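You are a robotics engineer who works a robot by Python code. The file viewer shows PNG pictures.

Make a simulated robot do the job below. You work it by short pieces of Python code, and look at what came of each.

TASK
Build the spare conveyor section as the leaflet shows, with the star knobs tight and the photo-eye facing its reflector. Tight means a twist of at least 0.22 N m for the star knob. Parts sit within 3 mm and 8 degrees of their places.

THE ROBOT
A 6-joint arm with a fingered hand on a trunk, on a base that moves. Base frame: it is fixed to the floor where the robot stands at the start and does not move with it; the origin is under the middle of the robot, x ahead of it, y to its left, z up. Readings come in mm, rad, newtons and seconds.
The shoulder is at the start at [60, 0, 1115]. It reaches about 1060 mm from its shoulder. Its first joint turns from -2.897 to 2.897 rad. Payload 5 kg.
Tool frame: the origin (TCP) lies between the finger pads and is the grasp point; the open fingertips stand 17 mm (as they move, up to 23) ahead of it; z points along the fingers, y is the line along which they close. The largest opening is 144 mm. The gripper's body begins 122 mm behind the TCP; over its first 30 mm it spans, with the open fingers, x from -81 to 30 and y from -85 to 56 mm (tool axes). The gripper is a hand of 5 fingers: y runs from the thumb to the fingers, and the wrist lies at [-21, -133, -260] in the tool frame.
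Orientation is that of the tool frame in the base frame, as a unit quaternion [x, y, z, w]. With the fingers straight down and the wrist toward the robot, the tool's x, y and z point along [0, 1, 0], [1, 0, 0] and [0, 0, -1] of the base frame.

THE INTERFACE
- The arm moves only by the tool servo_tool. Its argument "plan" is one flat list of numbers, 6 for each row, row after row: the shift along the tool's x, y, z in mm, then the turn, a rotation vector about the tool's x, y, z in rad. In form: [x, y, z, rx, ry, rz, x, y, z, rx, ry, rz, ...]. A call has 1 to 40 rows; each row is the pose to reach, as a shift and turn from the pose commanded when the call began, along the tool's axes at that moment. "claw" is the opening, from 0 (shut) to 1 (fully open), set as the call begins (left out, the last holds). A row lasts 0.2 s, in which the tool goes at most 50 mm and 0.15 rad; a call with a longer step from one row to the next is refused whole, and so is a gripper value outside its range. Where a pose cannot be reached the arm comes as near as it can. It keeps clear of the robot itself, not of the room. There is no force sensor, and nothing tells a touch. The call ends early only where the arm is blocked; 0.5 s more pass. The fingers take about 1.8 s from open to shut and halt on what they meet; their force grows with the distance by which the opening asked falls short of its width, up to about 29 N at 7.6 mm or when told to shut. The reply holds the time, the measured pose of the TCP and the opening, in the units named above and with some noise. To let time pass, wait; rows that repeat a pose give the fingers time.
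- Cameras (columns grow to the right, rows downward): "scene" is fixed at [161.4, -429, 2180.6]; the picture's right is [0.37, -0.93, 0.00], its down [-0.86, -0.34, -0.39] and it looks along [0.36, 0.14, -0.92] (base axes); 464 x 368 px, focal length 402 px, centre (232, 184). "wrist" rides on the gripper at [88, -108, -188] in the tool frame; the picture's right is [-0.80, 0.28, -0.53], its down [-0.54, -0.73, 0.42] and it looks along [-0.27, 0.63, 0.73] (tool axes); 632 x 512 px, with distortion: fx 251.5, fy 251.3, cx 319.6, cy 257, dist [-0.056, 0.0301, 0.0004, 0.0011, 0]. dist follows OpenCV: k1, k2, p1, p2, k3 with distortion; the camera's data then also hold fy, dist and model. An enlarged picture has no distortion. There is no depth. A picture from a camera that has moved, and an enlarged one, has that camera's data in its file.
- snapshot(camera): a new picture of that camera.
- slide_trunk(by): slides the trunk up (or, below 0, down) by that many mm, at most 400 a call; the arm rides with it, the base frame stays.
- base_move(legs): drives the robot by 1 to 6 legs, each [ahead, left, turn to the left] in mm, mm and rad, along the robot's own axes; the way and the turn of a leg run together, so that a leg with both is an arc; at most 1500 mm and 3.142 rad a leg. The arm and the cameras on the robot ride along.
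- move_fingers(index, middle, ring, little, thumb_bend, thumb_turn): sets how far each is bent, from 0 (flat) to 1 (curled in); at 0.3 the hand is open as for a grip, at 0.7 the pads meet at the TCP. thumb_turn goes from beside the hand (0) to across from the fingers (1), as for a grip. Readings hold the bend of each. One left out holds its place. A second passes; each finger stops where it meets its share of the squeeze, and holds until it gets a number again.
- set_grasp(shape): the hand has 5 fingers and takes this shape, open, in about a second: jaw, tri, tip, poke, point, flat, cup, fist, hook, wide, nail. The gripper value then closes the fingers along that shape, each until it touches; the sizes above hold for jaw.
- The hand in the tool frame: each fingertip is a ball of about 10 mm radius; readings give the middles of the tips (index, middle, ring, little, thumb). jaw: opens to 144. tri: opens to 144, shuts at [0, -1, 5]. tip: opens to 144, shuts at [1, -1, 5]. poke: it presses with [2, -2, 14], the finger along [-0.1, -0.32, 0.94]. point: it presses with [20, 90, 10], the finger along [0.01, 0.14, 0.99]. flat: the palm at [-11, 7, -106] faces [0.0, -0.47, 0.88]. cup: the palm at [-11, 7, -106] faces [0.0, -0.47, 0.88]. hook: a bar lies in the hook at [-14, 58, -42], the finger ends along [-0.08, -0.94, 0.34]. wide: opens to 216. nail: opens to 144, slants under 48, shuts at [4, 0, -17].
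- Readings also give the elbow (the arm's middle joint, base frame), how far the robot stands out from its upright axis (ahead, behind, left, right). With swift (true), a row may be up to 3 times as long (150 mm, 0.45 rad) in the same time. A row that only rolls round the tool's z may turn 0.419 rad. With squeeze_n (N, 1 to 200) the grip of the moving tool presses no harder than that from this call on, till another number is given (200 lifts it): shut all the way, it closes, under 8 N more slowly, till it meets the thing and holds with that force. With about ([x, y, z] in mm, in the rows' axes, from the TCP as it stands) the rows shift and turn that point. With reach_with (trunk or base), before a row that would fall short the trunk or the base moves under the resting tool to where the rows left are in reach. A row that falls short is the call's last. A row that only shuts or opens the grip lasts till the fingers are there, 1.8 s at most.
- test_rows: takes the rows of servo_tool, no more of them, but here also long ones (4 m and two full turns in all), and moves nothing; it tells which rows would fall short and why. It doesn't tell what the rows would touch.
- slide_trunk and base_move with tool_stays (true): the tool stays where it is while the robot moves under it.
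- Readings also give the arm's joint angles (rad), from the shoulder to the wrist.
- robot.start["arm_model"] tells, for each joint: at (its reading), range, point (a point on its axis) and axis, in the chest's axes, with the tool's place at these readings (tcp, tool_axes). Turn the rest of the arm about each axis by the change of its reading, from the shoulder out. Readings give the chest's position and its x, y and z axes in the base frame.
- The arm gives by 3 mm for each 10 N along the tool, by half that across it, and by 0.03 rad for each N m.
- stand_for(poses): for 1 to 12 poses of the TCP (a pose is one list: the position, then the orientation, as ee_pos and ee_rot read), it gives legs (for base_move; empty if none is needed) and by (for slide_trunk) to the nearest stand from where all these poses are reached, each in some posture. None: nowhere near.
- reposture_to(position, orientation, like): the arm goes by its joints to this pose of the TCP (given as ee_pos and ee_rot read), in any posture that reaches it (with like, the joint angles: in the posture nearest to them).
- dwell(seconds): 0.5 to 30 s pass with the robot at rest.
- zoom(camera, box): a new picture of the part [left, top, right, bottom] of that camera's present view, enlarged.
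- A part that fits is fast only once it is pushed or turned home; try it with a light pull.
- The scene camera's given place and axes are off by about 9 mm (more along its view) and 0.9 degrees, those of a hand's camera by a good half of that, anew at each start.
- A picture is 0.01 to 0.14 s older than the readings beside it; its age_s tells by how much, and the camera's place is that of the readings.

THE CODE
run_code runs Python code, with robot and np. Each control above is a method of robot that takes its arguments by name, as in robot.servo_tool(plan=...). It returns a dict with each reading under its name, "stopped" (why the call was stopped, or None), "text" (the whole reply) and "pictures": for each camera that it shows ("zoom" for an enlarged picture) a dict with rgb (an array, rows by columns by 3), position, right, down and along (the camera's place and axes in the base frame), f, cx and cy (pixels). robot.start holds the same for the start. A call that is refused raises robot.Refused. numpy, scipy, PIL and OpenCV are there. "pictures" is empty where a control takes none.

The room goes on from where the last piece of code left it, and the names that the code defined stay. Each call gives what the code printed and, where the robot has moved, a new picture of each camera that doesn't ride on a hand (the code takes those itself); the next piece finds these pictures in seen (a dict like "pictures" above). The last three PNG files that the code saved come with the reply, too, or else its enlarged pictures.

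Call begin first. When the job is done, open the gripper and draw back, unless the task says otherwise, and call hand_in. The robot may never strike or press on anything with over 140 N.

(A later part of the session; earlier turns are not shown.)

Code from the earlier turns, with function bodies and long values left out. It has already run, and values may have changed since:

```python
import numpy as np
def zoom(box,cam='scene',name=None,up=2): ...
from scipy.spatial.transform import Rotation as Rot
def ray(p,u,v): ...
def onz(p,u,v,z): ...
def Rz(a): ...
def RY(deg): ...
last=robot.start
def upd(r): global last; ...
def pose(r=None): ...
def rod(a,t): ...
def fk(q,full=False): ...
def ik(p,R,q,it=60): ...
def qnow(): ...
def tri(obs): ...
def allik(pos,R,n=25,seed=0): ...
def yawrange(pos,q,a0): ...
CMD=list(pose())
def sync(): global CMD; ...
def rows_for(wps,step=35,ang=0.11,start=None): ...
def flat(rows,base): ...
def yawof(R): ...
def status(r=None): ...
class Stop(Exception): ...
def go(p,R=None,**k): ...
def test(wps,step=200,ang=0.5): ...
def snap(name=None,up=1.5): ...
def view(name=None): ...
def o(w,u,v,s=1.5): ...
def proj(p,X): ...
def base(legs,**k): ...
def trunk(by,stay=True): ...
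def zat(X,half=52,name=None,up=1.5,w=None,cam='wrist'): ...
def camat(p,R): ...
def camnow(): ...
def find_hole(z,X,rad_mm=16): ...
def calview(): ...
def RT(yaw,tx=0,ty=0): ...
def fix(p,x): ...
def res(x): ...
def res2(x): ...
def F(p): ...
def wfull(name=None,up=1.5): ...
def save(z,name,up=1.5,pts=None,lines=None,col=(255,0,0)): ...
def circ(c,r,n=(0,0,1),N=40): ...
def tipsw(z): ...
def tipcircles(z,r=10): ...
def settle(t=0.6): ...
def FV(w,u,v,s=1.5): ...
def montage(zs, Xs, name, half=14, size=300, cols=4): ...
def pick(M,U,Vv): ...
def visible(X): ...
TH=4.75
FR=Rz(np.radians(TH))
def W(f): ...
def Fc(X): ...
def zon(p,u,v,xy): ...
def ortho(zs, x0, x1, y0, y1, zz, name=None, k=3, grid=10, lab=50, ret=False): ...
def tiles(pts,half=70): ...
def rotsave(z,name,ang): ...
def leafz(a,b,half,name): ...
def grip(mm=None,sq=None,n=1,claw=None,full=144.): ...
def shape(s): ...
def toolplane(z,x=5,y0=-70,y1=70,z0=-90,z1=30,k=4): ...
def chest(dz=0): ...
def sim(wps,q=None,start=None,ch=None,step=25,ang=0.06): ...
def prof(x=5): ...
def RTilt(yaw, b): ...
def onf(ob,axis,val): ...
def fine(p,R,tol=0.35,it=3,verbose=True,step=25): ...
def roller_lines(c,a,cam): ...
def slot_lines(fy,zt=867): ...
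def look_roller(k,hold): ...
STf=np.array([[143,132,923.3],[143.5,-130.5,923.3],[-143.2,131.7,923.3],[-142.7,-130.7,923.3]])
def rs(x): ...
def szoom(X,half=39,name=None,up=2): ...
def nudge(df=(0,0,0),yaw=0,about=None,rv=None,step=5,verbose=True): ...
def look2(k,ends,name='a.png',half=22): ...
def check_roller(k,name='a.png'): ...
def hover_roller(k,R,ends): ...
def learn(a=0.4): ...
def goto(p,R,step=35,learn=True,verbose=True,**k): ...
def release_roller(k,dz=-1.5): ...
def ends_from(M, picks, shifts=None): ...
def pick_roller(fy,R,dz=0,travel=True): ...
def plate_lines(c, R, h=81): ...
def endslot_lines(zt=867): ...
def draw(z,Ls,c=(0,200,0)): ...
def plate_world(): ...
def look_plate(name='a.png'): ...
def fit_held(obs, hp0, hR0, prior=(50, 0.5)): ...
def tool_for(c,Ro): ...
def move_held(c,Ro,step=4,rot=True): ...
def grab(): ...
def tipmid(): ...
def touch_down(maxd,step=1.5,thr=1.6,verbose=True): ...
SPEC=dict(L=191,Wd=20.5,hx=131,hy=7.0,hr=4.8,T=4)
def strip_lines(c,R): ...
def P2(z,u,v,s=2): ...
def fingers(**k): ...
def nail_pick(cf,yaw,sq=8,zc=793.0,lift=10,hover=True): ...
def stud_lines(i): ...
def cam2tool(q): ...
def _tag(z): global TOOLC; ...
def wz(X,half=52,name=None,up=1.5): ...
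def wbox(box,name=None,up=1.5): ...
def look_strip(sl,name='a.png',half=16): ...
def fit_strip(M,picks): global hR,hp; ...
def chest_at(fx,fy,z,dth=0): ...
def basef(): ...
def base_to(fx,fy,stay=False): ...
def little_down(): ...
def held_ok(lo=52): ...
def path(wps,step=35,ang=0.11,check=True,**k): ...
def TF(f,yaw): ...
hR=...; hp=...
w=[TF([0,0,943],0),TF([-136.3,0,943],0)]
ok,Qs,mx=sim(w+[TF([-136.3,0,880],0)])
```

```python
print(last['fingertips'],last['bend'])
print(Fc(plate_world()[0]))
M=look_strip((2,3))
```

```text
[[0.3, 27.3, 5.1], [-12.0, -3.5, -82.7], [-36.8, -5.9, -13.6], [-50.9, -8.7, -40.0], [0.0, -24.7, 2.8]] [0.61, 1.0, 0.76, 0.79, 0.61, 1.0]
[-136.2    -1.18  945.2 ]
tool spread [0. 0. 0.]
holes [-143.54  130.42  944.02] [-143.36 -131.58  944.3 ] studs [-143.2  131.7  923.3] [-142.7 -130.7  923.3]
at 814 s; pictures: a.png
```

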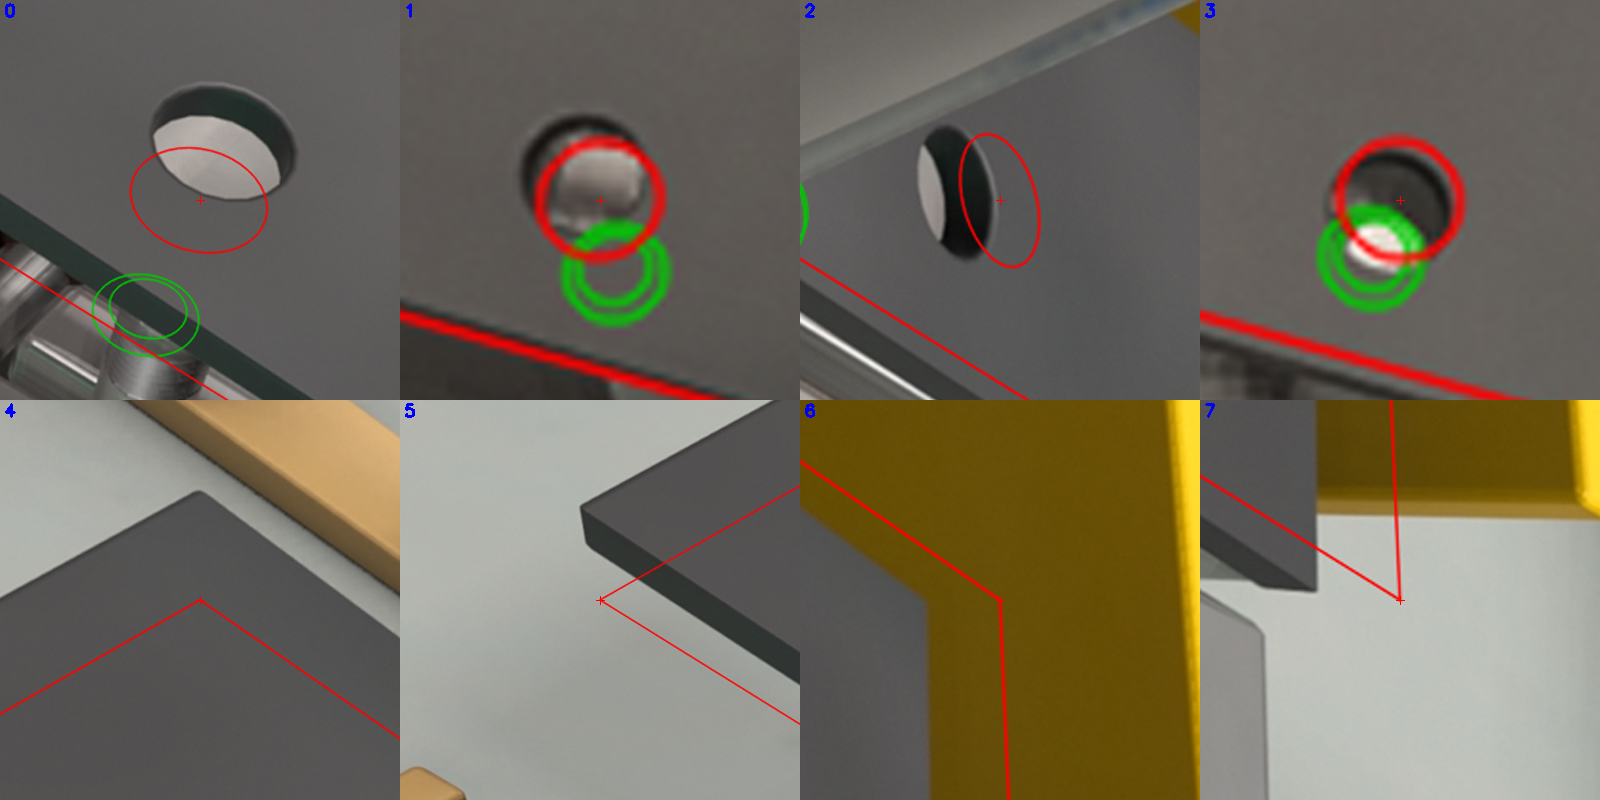

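```python
H=fit_strip(M,[(224,141),(584,175),(958,192),(1391,207),(200,491),(581,507),(927,600),(1316,567)][:7])
M=look_strip((2,3))
```

```text
res [-0.5   0.25  0.27 -0.57  0.04  0.38  0.21 -0.05  0.08 -0.05 -0.11  0.11 -0.12 -0.2 ]
held [ 5.63  2.34 -8.14] [-0.18  4.93  0.78]
holes [array([-143.59,  130.48,  952.61]), array([-143.  , -131.25,  940.57])] roll 0.9795142417999071
tool spread [0. 0. 0.]
holes [-143.59  130.48  952.61] [-143.   -131.25  940.57] studs [-143.2  131.7  923.3] [-142.7 -130.7  923.3]
at 814 s; pictures: a.png
```

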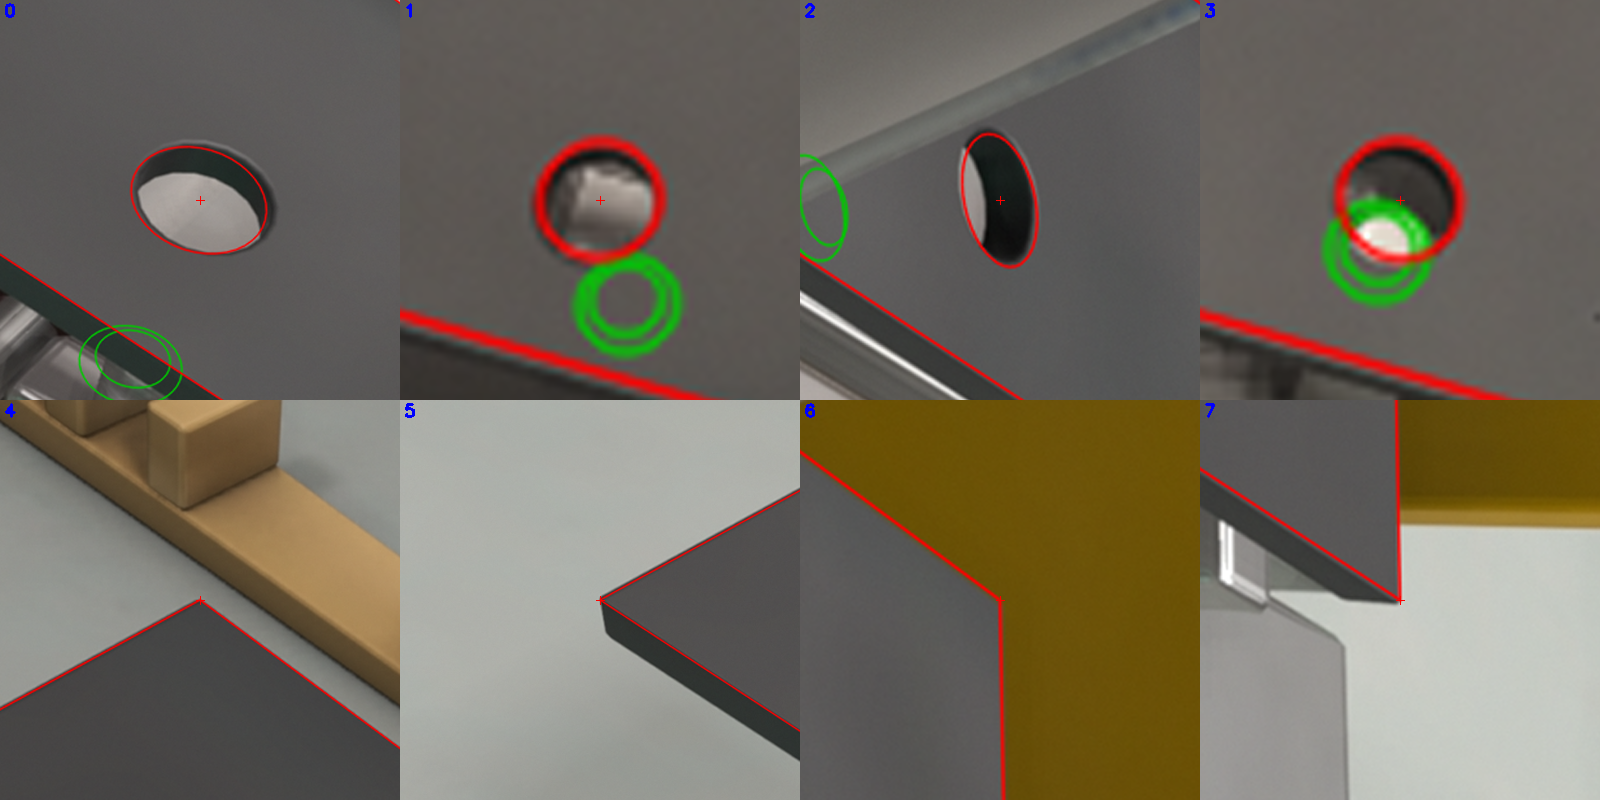

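```python
Ro=RY(TH+0.1)
c=W([-143+7,0.3,930.5])
move_held(c,Ro); held_ok(48)
print(Fc(plate_world()[0]))
M=look_strip((2,3))
```

```text
gap 52.0
[-134.77    1.06  931.24]
tool spread [0. 0. 0.]
holes [-142.87  131.93  930.53] [-142.15 -130.07  929.9 ] studs [-143.2  131.7  923.3] [-142.7 -130.7  923.3]
at 816 s; pictures: scene, a.png
```

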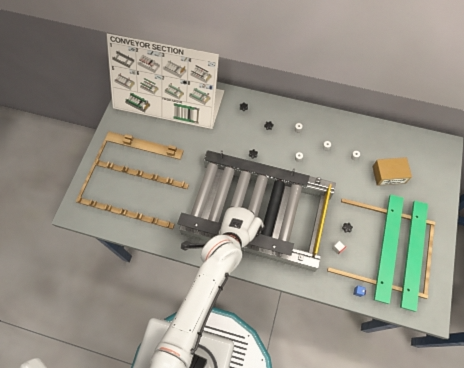

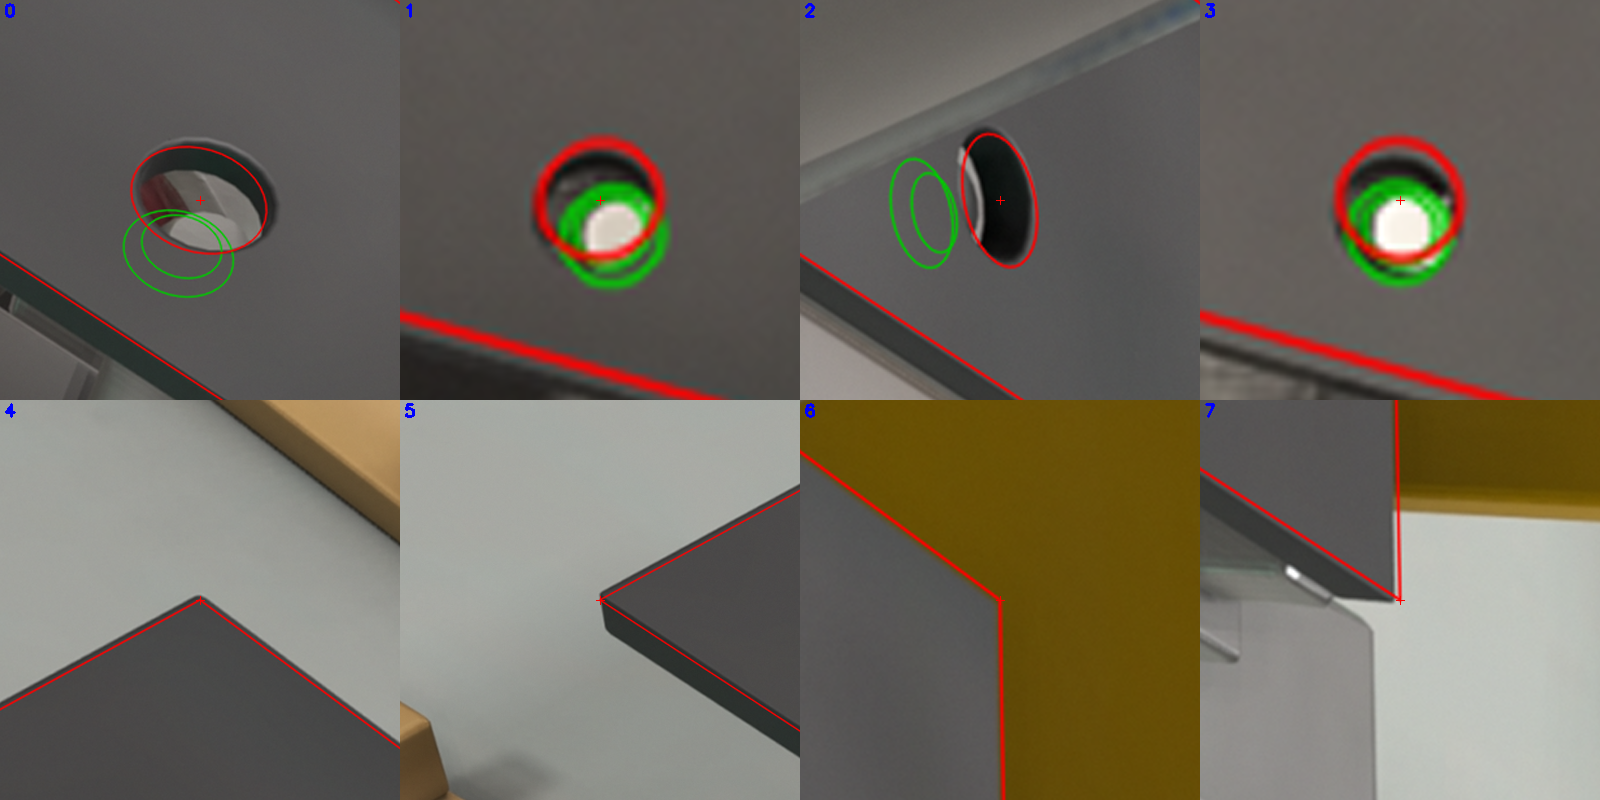

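```python
nudge([0,-0.3,-9],step=1.5); held_ok(48)
M=look_strip((2,3))
```

```text
moved [-1.23 -0.3  -9.8 ] [0. 0. 0.] at [-138.27   -5.55  913.8 ] lag [ 0.11 -0.4   0.13] w 36.7
gap 52.6
tool spread [0. 0. 0.]
holes [-143.23  131.66  921.08] [-142.9  -130.34  920.37] studs [-143.2  131.7  923.3] [-142.7 -130.7  923.3]
at 818 s; pictures: scene, a.png
```

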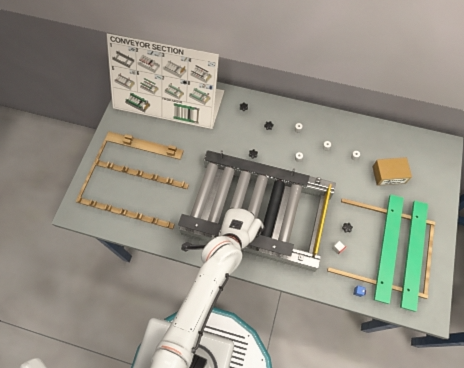

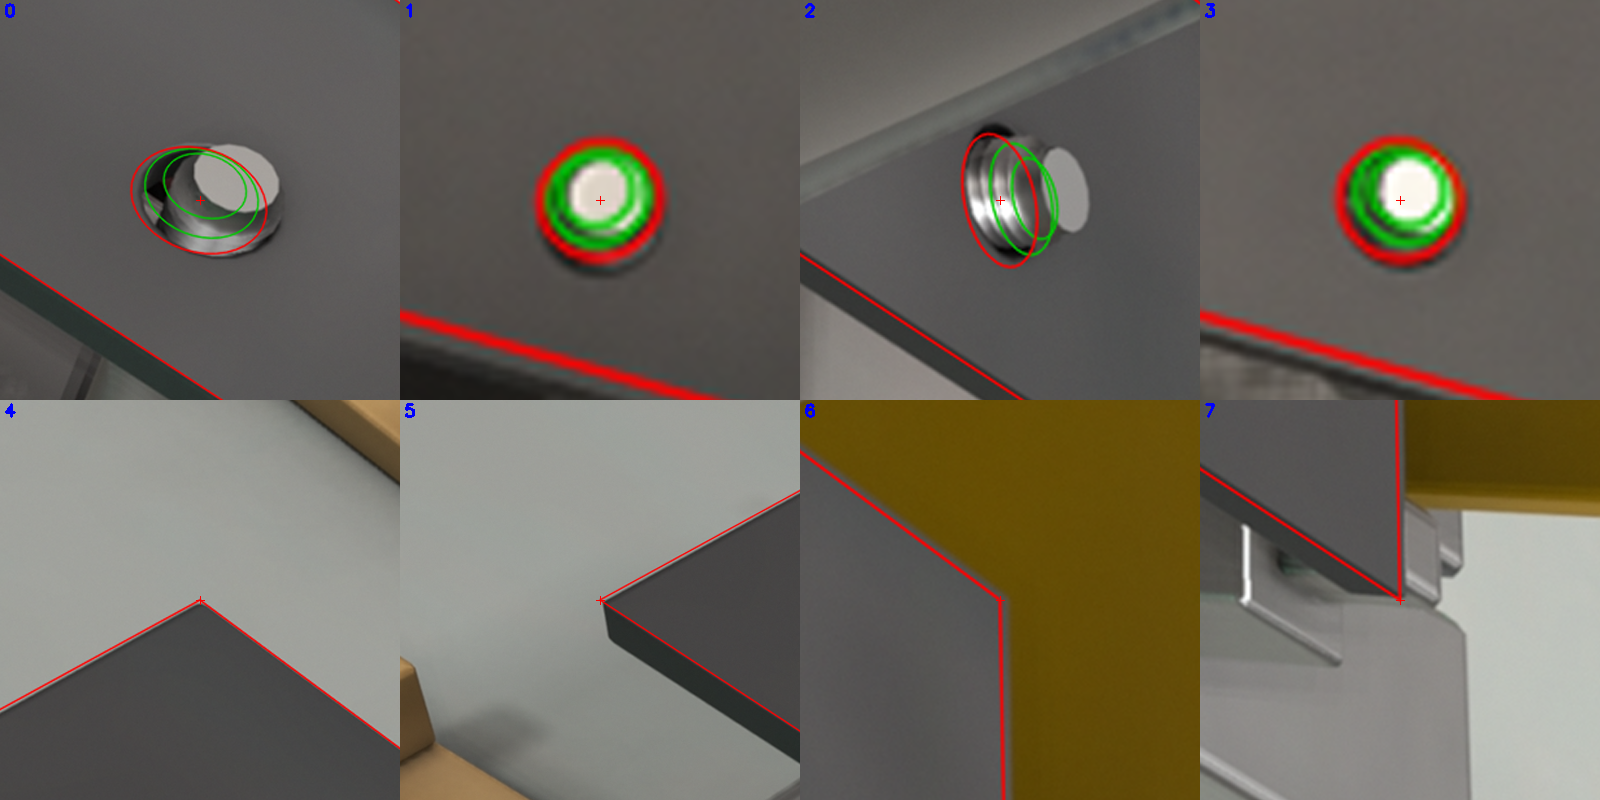

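```python
for i in range(3):
    nudge([0,0,-8],step=2); held_ok(48)
hit=touch_down(6,step=1.5,thr=1.2)
print(hit,Fc(plate_world()[0]))
z=wfull('a.png')
```

```text
moved [-0.33 -0.37 -3.3 ] [-0.49 -0.15  0.01] at [-138.61   -5.92  910.5 ] lag [-0.22 -0.77  4.83] w 34.9
gap 50.2
moved [ 0.1  -1.21 -4.2 ] [-0.34 -0.3   0.26] at [-138.51   -7.13  906.3 ] lag [-0.12 -1.98  8.63] w 31.1
gap 46.0
Traceback (most recent call last):
  File "code130", line 2, in <module>
    nudge([0,0,-8],step=2); held_ok(48)
                            ~~~~~~~^^^^
  File "code106", line 2, in held_ok
    t=np.array(last['fingertips']);g=t[0,1]-t[4,1];print('gap %.1f'%g); assert g>lo
                                                                               ^^^^
AssertionError
at 821 s; pictures: scene
```

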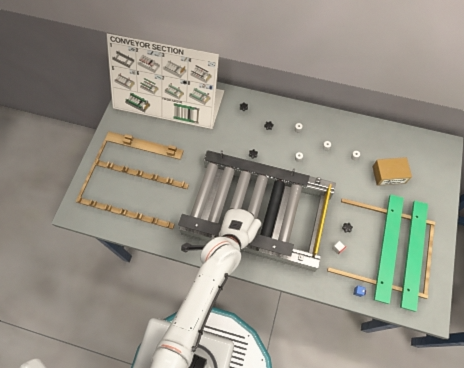

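```python
nudge([0,0,8],step=2); print(last['fingertips'],last['bend'])
z=wfull('b.png')
M=look_strip((2,3))
```

```text
moved [-0.39  1.34  1.6 ] [ 0.5   0.3  -0.26] at [-138.9   -5.8  907.9] lag [-0.51 -0.65  2.23] w 31.7
[[1.2, 23.0, 5.1], [-12.0, -3.5, -82.7], [-36.2, -8.9, -18.6], [-52.9, -2.4, -29.4], [-0.2, -22.8, 2.5]] [0.63, 1.0, 0.77, 0.76, 0.61, 1.0]
tool spread [0. 0. 0.]
holes [-143.79  131.53  914.72] [-143.33 -130.47  914.98] studs [-143.2  131.7  923.3] [-142.7 -130.7  923.3]
at 823 s; pictures: scene, b.png, a.png
```

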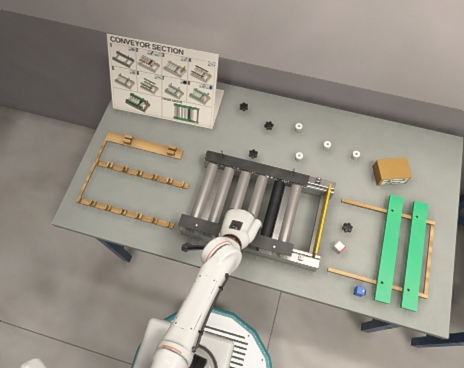

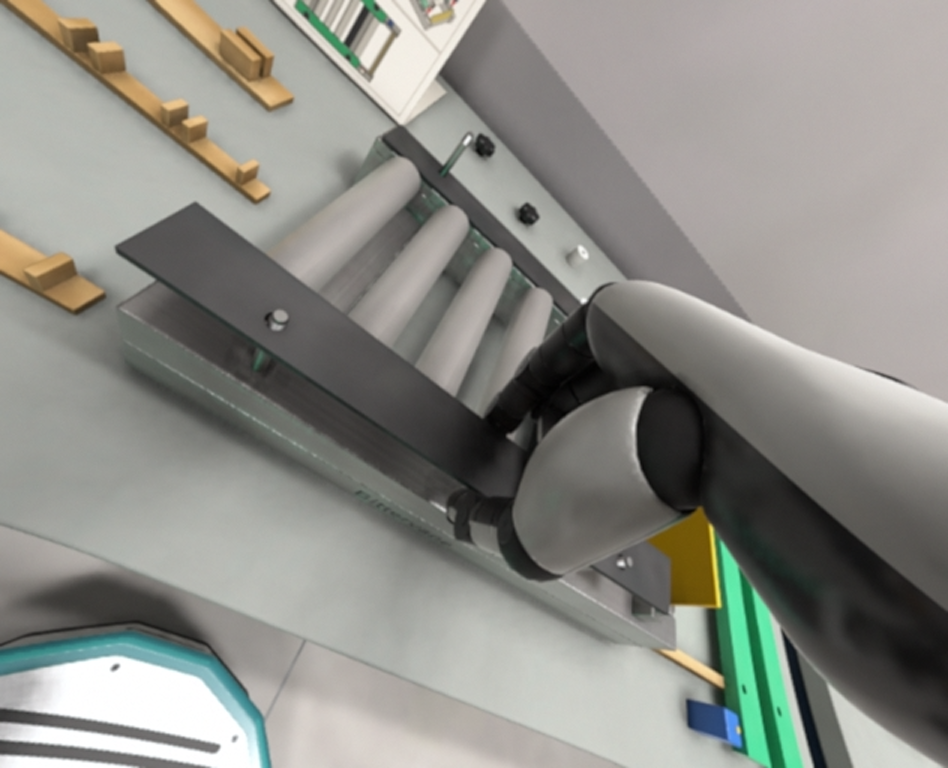

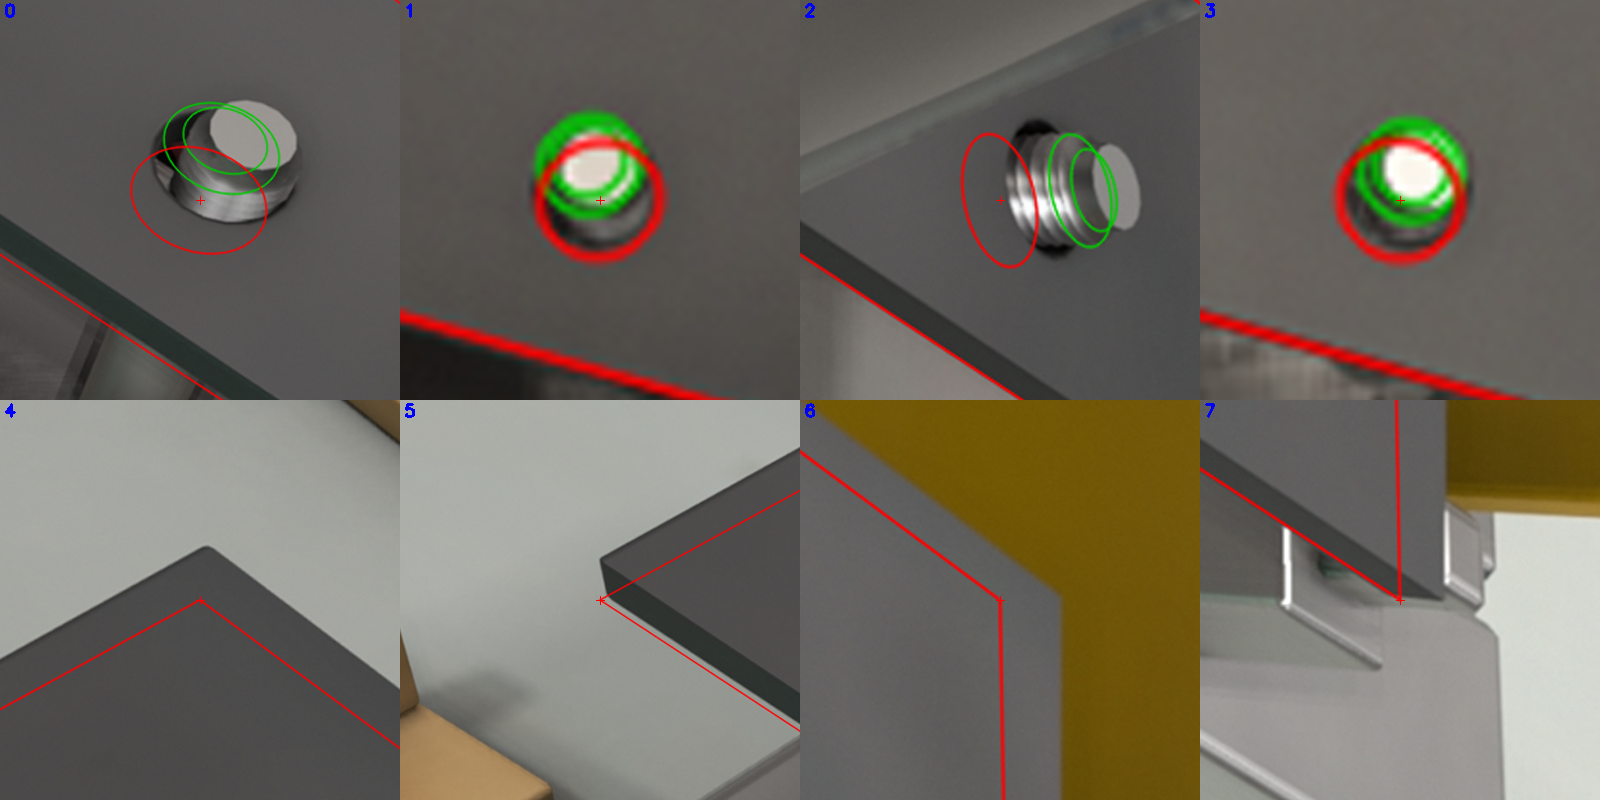

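```python
nudge([0,0,4],step=2)
nudge([0,-0.8,0],step=2)
z0=wz(W(STf[2]-[0,0,3]),12);z1=wz(W(STf[3]-[0,0,3]),12);s0=szoom(W(STf[2]));s1=szoom(W(STf[3]))
M=montage([z0,s0,z1,s1],[W(STf[2]-[0,0,3])]*2+[W(STf[3]-[0,0,3])]*2,'a.png',half=10,size=400)
print(last['fingertips'])
```

```text
moved [0.22 0.28 2.7 ] [ 0.17  0.16 -0.01] at [-138.67   -5.52  910.6 ] lag [-0.29 -0.36  0.93] w 32.2
moved [ 0.19 -0.12  0.4 ] [-0.   -0.01 -0.16] at [-138.48   -5.63  911.  ] lag [-0.1   0.32  1.33] w 32.1
[[1.1, 23.6, 5.3], [-12.0, -3.5, -82.7], [-36.5, -8.3, -17.4], [-54.1, -0.1, -25.6], [-0.2, -22.8, 2.5]]
at 825 s; pictures: scene, a.png
```

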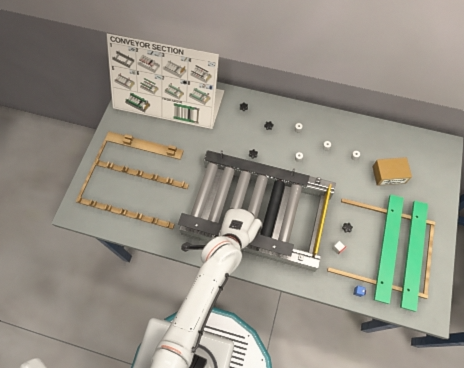

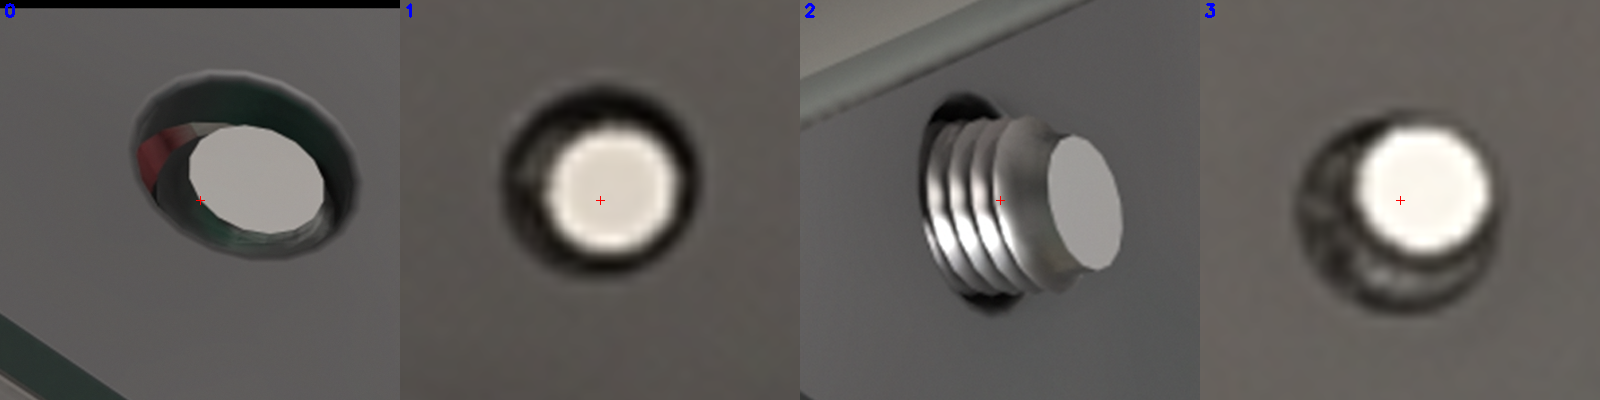

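```python
def look_near(dz=4):
    X2=W(STf[2]-[0,0,dz]);X3=W(STf[3]-[0,0,dz])
    return montage([wz(X2,20),szoom(X2),wz(X3,20),szoom(X3)],[X2,X2,X3,X3],'a.png',half=12,size=400)
nudge([0,0,-2],step=2)
r=fingers(ring=0.70,little=0.70); print(last['fingertips'],last['bend'])
r=fingers(ring=0.70,little=0.70); print(last['fingertips'],last['bend'],(pose()[0]-CMD[0])@FR)
M=look_near()
```

```text
moved [-0.02 -0.2  -3.  ] [-0.08 -0.07  0.24] at [-138.5    -5.83  908.  ] lag [-0.12  0.12  0.33] w 31.8
{'ring': 0.7, 'little': 0.7} fingers 32.2 [0.62, 1.0, 0.76, 0.72, 0.62, 1.0] [[0.8, 24.6, 4.9], [-12.0, -3.5, -82.7], [-35.7, -5.4, -15.5], [-58.1, 7.9, -21.2], [0.2, -22.3, 2.6]]
[[0.8, 24.6, 4.9], [-12.0, -3.5, -82.7], [-35.7, -5.4, -15.5], [-58.1, 7.9, -21.2], [0.2, -22.3, 2.6]] [0.62, 1.0, 0.76, 0.72, 0.62, 1.0]
{'ring': 0.7, 'little': 0.7} fingers 32.3 [0.62, 1.0, 0.75, 0.71, 0.62, 1.0] [[0.8, 24.6, 4.9], [-12.0, -3.5, -82.7], [-35.9, -3.7, -14.6], [-59.5, 10.9, -18.8], [0.2, -22.3, 2.6]]
[[0.8, 24.6, 4.9], [-12.0, -3.5, -82.7], [-35.9, -3.7, -14.6], [-59.5, 10.9, -18.8], [0.2, -22.3, 2.6]] [0.62, 1.0, 0.75, 0.71, 0.62, 1.0] [-0.23 -0.07  0.53]
at 828 s; pictures: scene, a.png
```

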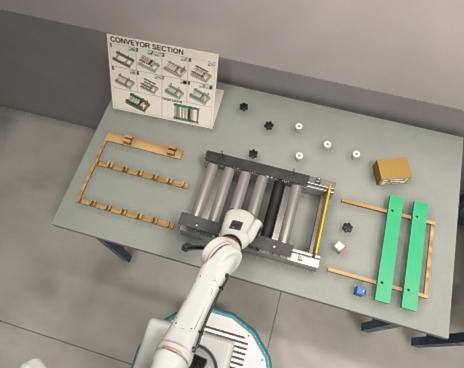

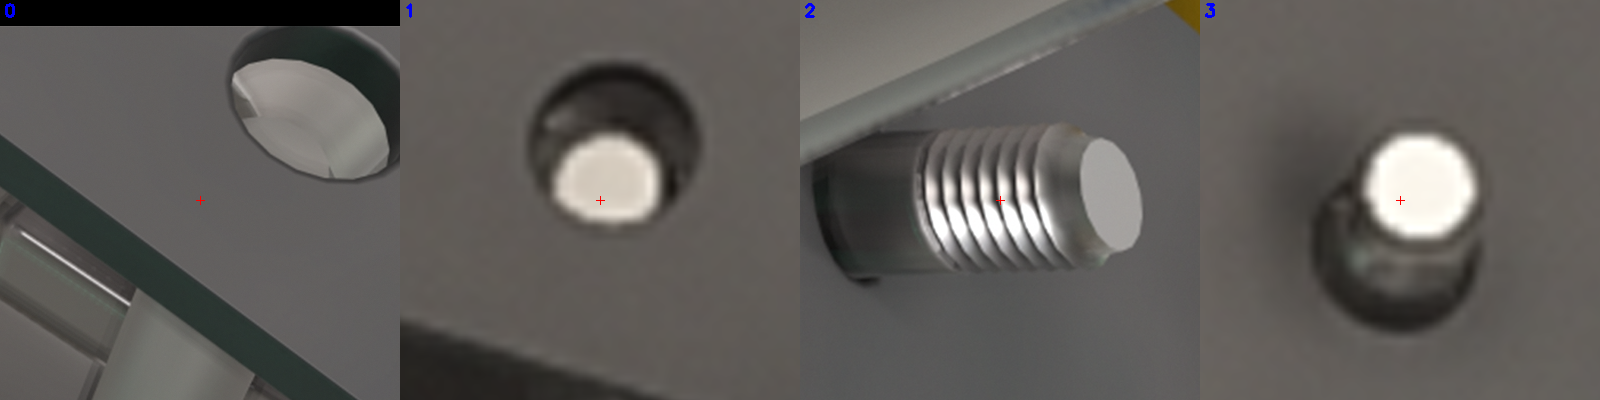

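```python
hR=hR@Rot.from_rotvec([0,np.radians(5.5),0]).as_matrix(); hp=hp+[0,0,-4]
M=look_strip((2,3),half=20)
```

```text
tool spread [0. 0. 0.]
holes [-143.21  129.96  932.64] [-143.53 -130.81  907.37] studs [-143.2  131.7  923.3] [-142.7 -130.7  923.3]
at 828 s; pictures: a.png
```

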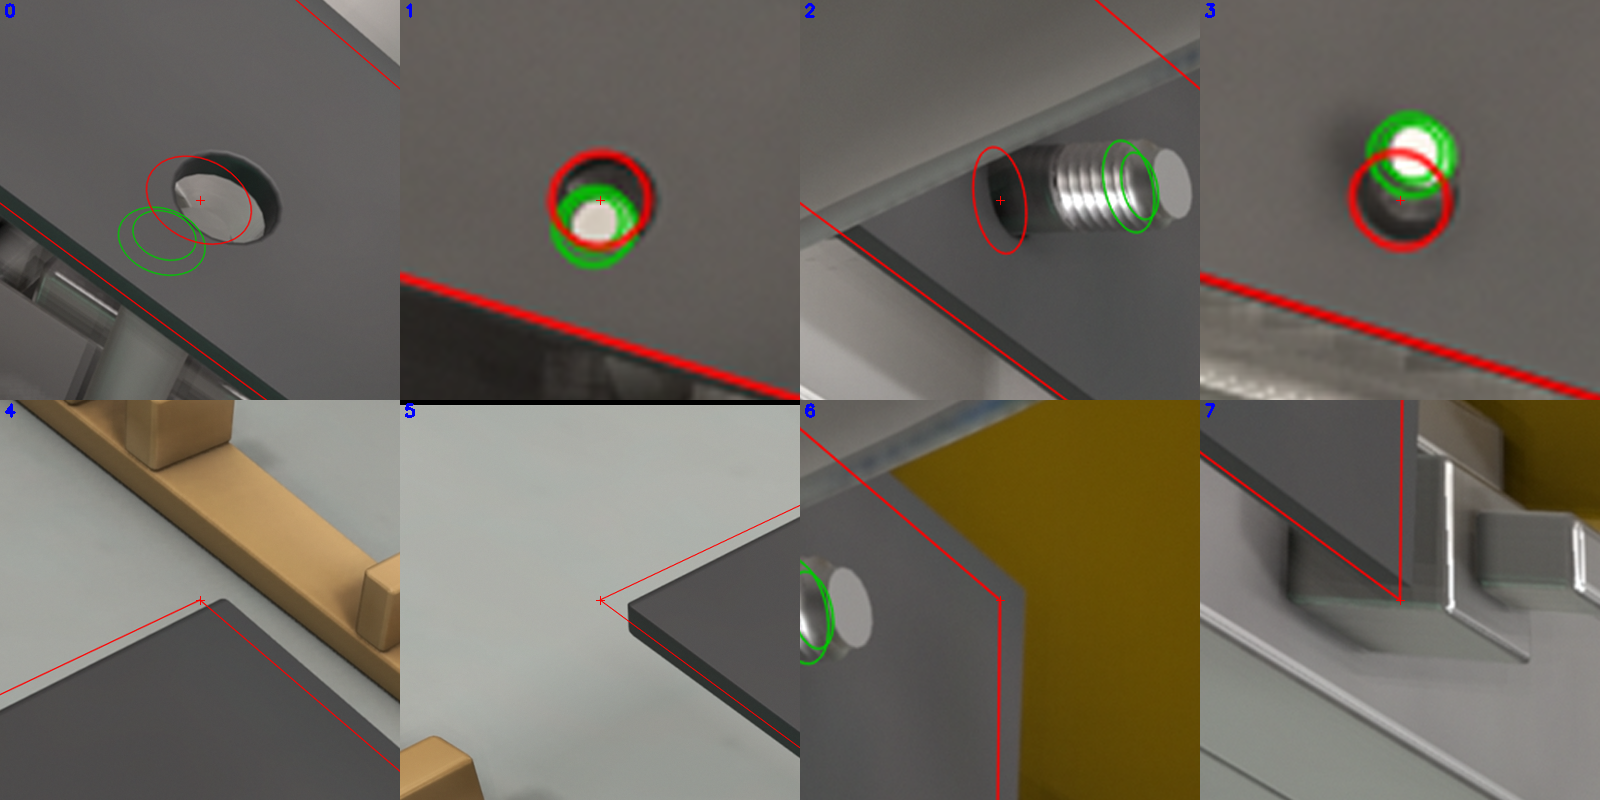

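```python
a=W([-143,-60,914])
for i in range(2):
    nudge([0,0.4,0],rv=[-1.0,0,0],about=a,step=2)
M=look_near(0)
```

```text
moved [ 1.25 -0.61 -0.4 ] [-1.15 -0.29 -0.06] at [-137.36   -6.63  907.8 ] lag [ 1.02 -0.96  1.07] w 32.3
moved [-0.86  0.57 -2.  ] [-0.74 -0.22  0.01] at [-138.22   -6.06  905.8 ] lag [ 0.17 -0.65  0.02] w 32.3
at 830 s; pictures: scene, a.png
```

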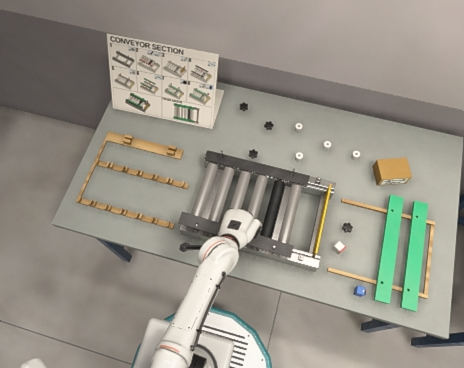

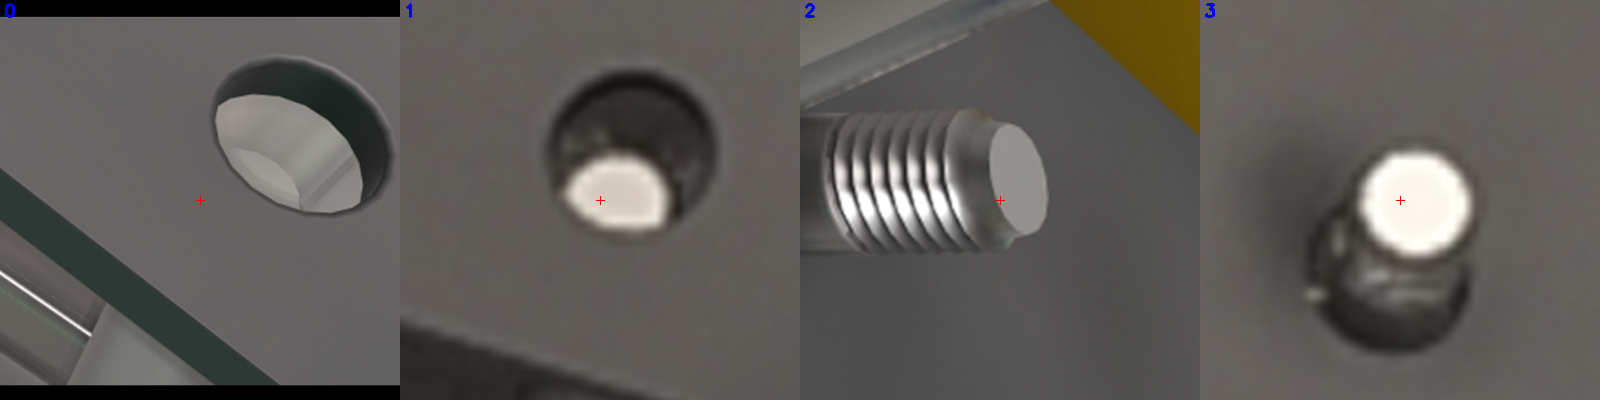

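```python
print(last['fingertips'],last['bend'])
M=look_strip((2,3),half=20)
```

```text
[[0.8, 24.6, 4.9], [-12.0, -3.5, -82.7], [-36.6, -3.7, -14.9], [-59.5, 10.9, -18.8], [-0.1, -23.1, 2.3]] [0.62, 1.0, 0.75, 0.71, 0.62, 1.0]
tool spread [0. 0. 0.]
holes [-141.64  131.6   925.17] [-142.4  -129.81  907.74] studs [-143.2  131.7  923.3] [-142.7 -130.7  923.3]
at 830 s; pictures: a.png
```

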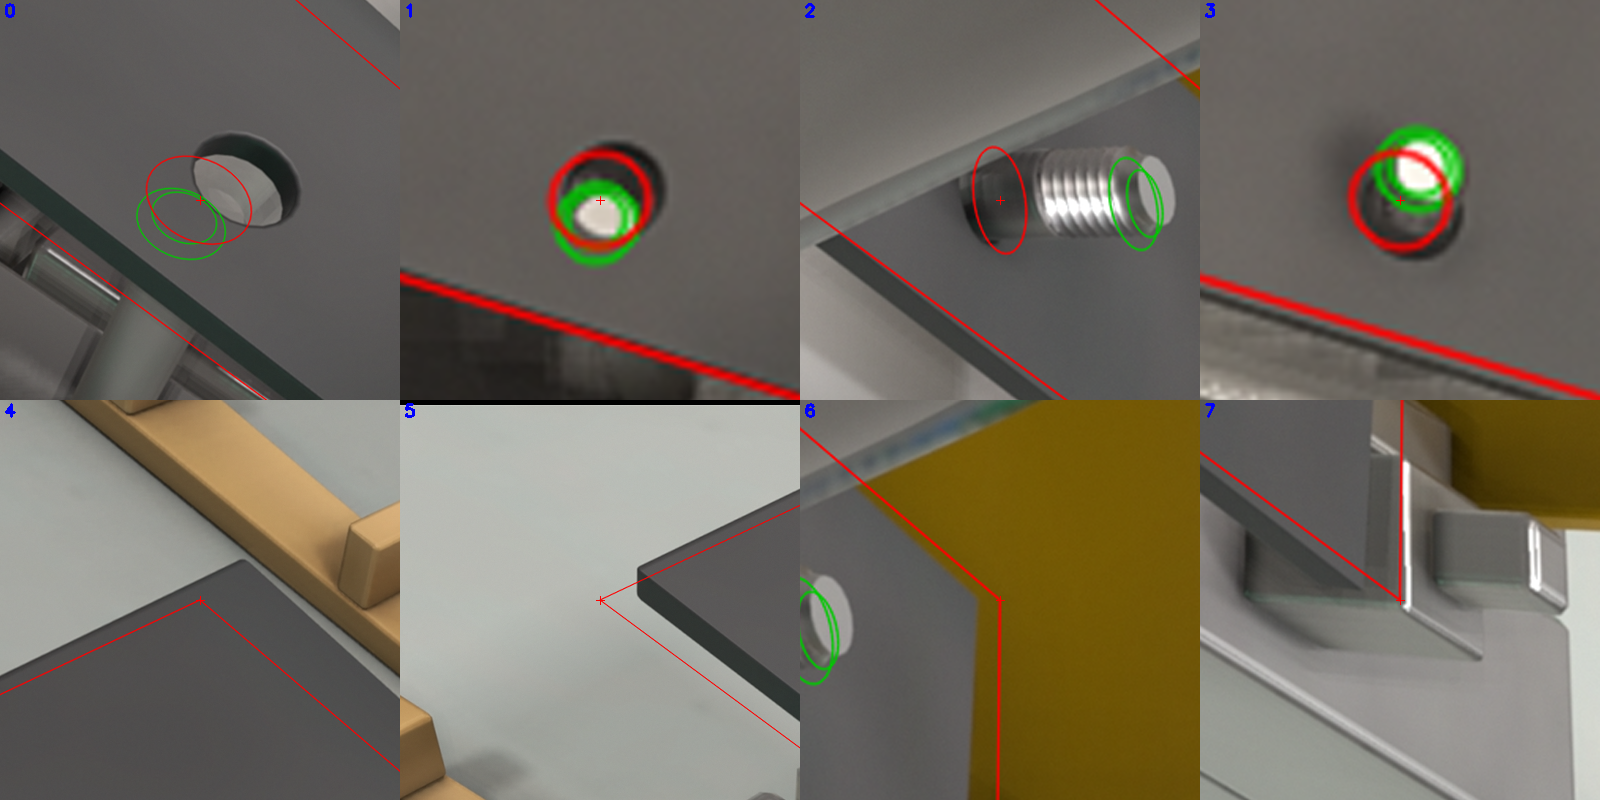

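```python
aL=W([-143,131,928]);aR=W([-143,-131,915])
nudge([0,0,1],rv=[-1.1,0,0],about=aL,step=2)
nudge([0,0,0],rv=[-1.1,0,0.5],about=W([-143,131,928]),step=2) if False else None
nudge([0,0,0],rv=[-1.1,0,0],about=aL,step=2)
nudge([0,0,0],rv=[0,0,0.45],about=aR,step=2)
M=look_near(0)
```

```text
moved [-1.16  0.5   4.7 ] [-1.38  0.14  0.24] at [-139.38   -5.56  910.5 ] lag [-1.    0.25  1.09] w 32.3
moved [ 1.37 -0.41  1.8 ] [-1.06 -0.07 -0.4 ] at [-138.01   -5.97  912.3 ] lag [0.37 0.17 0.26] w 32.2
moved [-1.06 -0.71 -0.7 ] [-0.   -0.12  0.5 ] at [-139.07   -6.69  911.6 ] lag [ 0.29 -0.58 -0.44] w 32.2
at 834 s; pictures: scene, a.png
```

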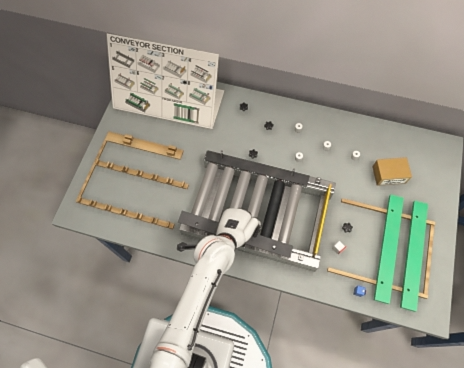

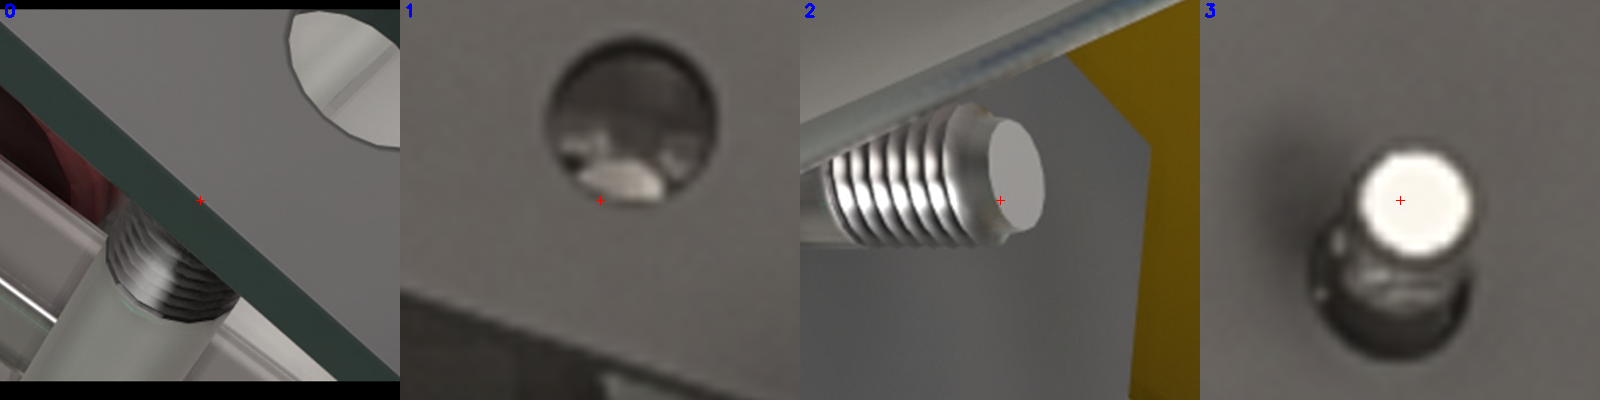

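```python
print(last['fingertips'],last['bend'])
r=fingers(ring=0.80,little=0.82)
r=fingers(ring=0.86,little=0.9)
M=look_near(0)
```

```text
[[0.8, 24.6, 4.9], [-12.0, -3.5, -82.7], [-36.0, 1.9, -11.9], [-60.9, 12.9, -18.1], [0.0, -22.1, 2.9]] [0.62, 1.0, 0.74, 0.7, 0.62, 1.0]
{'ring': 0.8, 'little': 0.82} fingers 31.0 [0.62, 1.0, 0.75, 0.74, 0.62, 1.0] [[1.5, 24.0, 5.3], [-12.0, -3.5, -82.7], [-36.1, -3.2, -14.7], [-54.8, 2.0, -23.0], [0.0, -22.1, 2.9]]
{'ring': 0.86, 'little': 0.9} fingers 30.4 [0.63, 1.0, 0.79, 0.77, 0.61, 1.0] [[1.5, 24.0, 5.3], [-12.0, -3.5, -82.7], [-35.3, -12.8, -24.4], [-50.5, -8.1, -29.0], [0.0, -22.1, 2.9]]
at 836 s; pictures: scene, a.png
```

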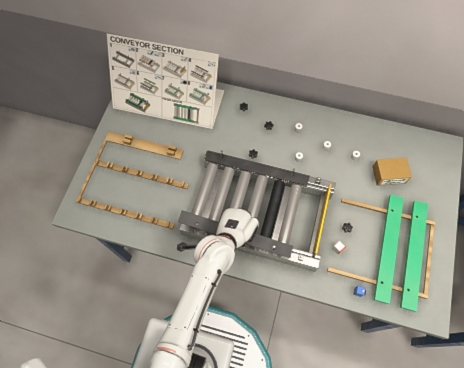

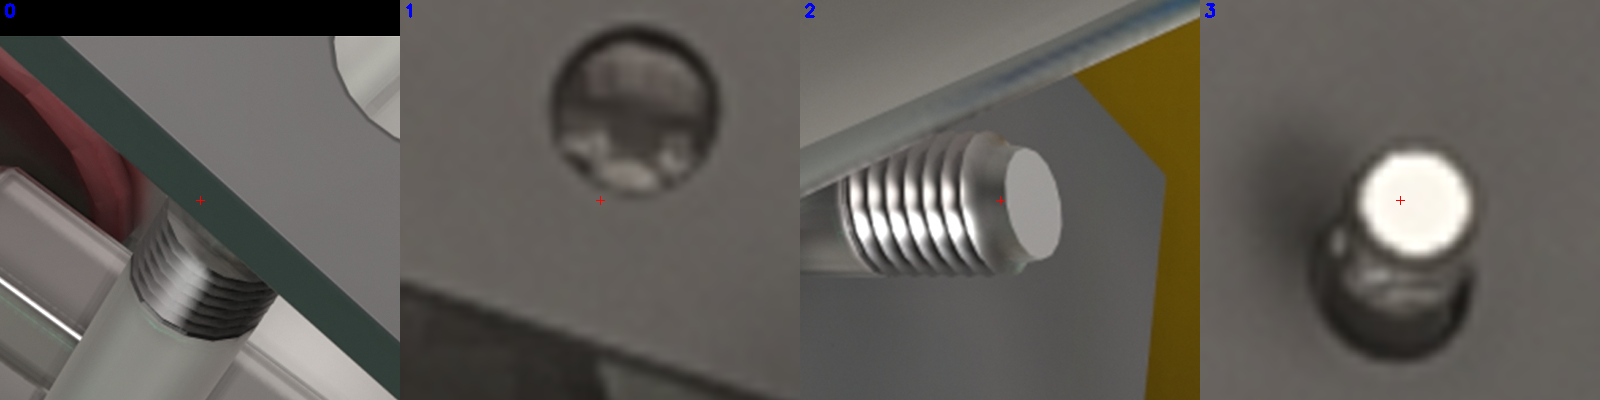

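```python
hR=hR@Rot.from_rotvec([0,np.radians(6.5),0]).as_matrix(); hp=hp+[-1,0,0]
z=wfull('b.png')
M=look_strip((2,3),half=22)
```

```text
tool spread [0. 0. 0.]
holes [-144.37  129.56  940.54] [-143.3  -129.95  904.52] studs [-143.2  131.7  923.3] [-142.7 -130.7  923.3]
at 836 s; pictures: b.png, a.png
```

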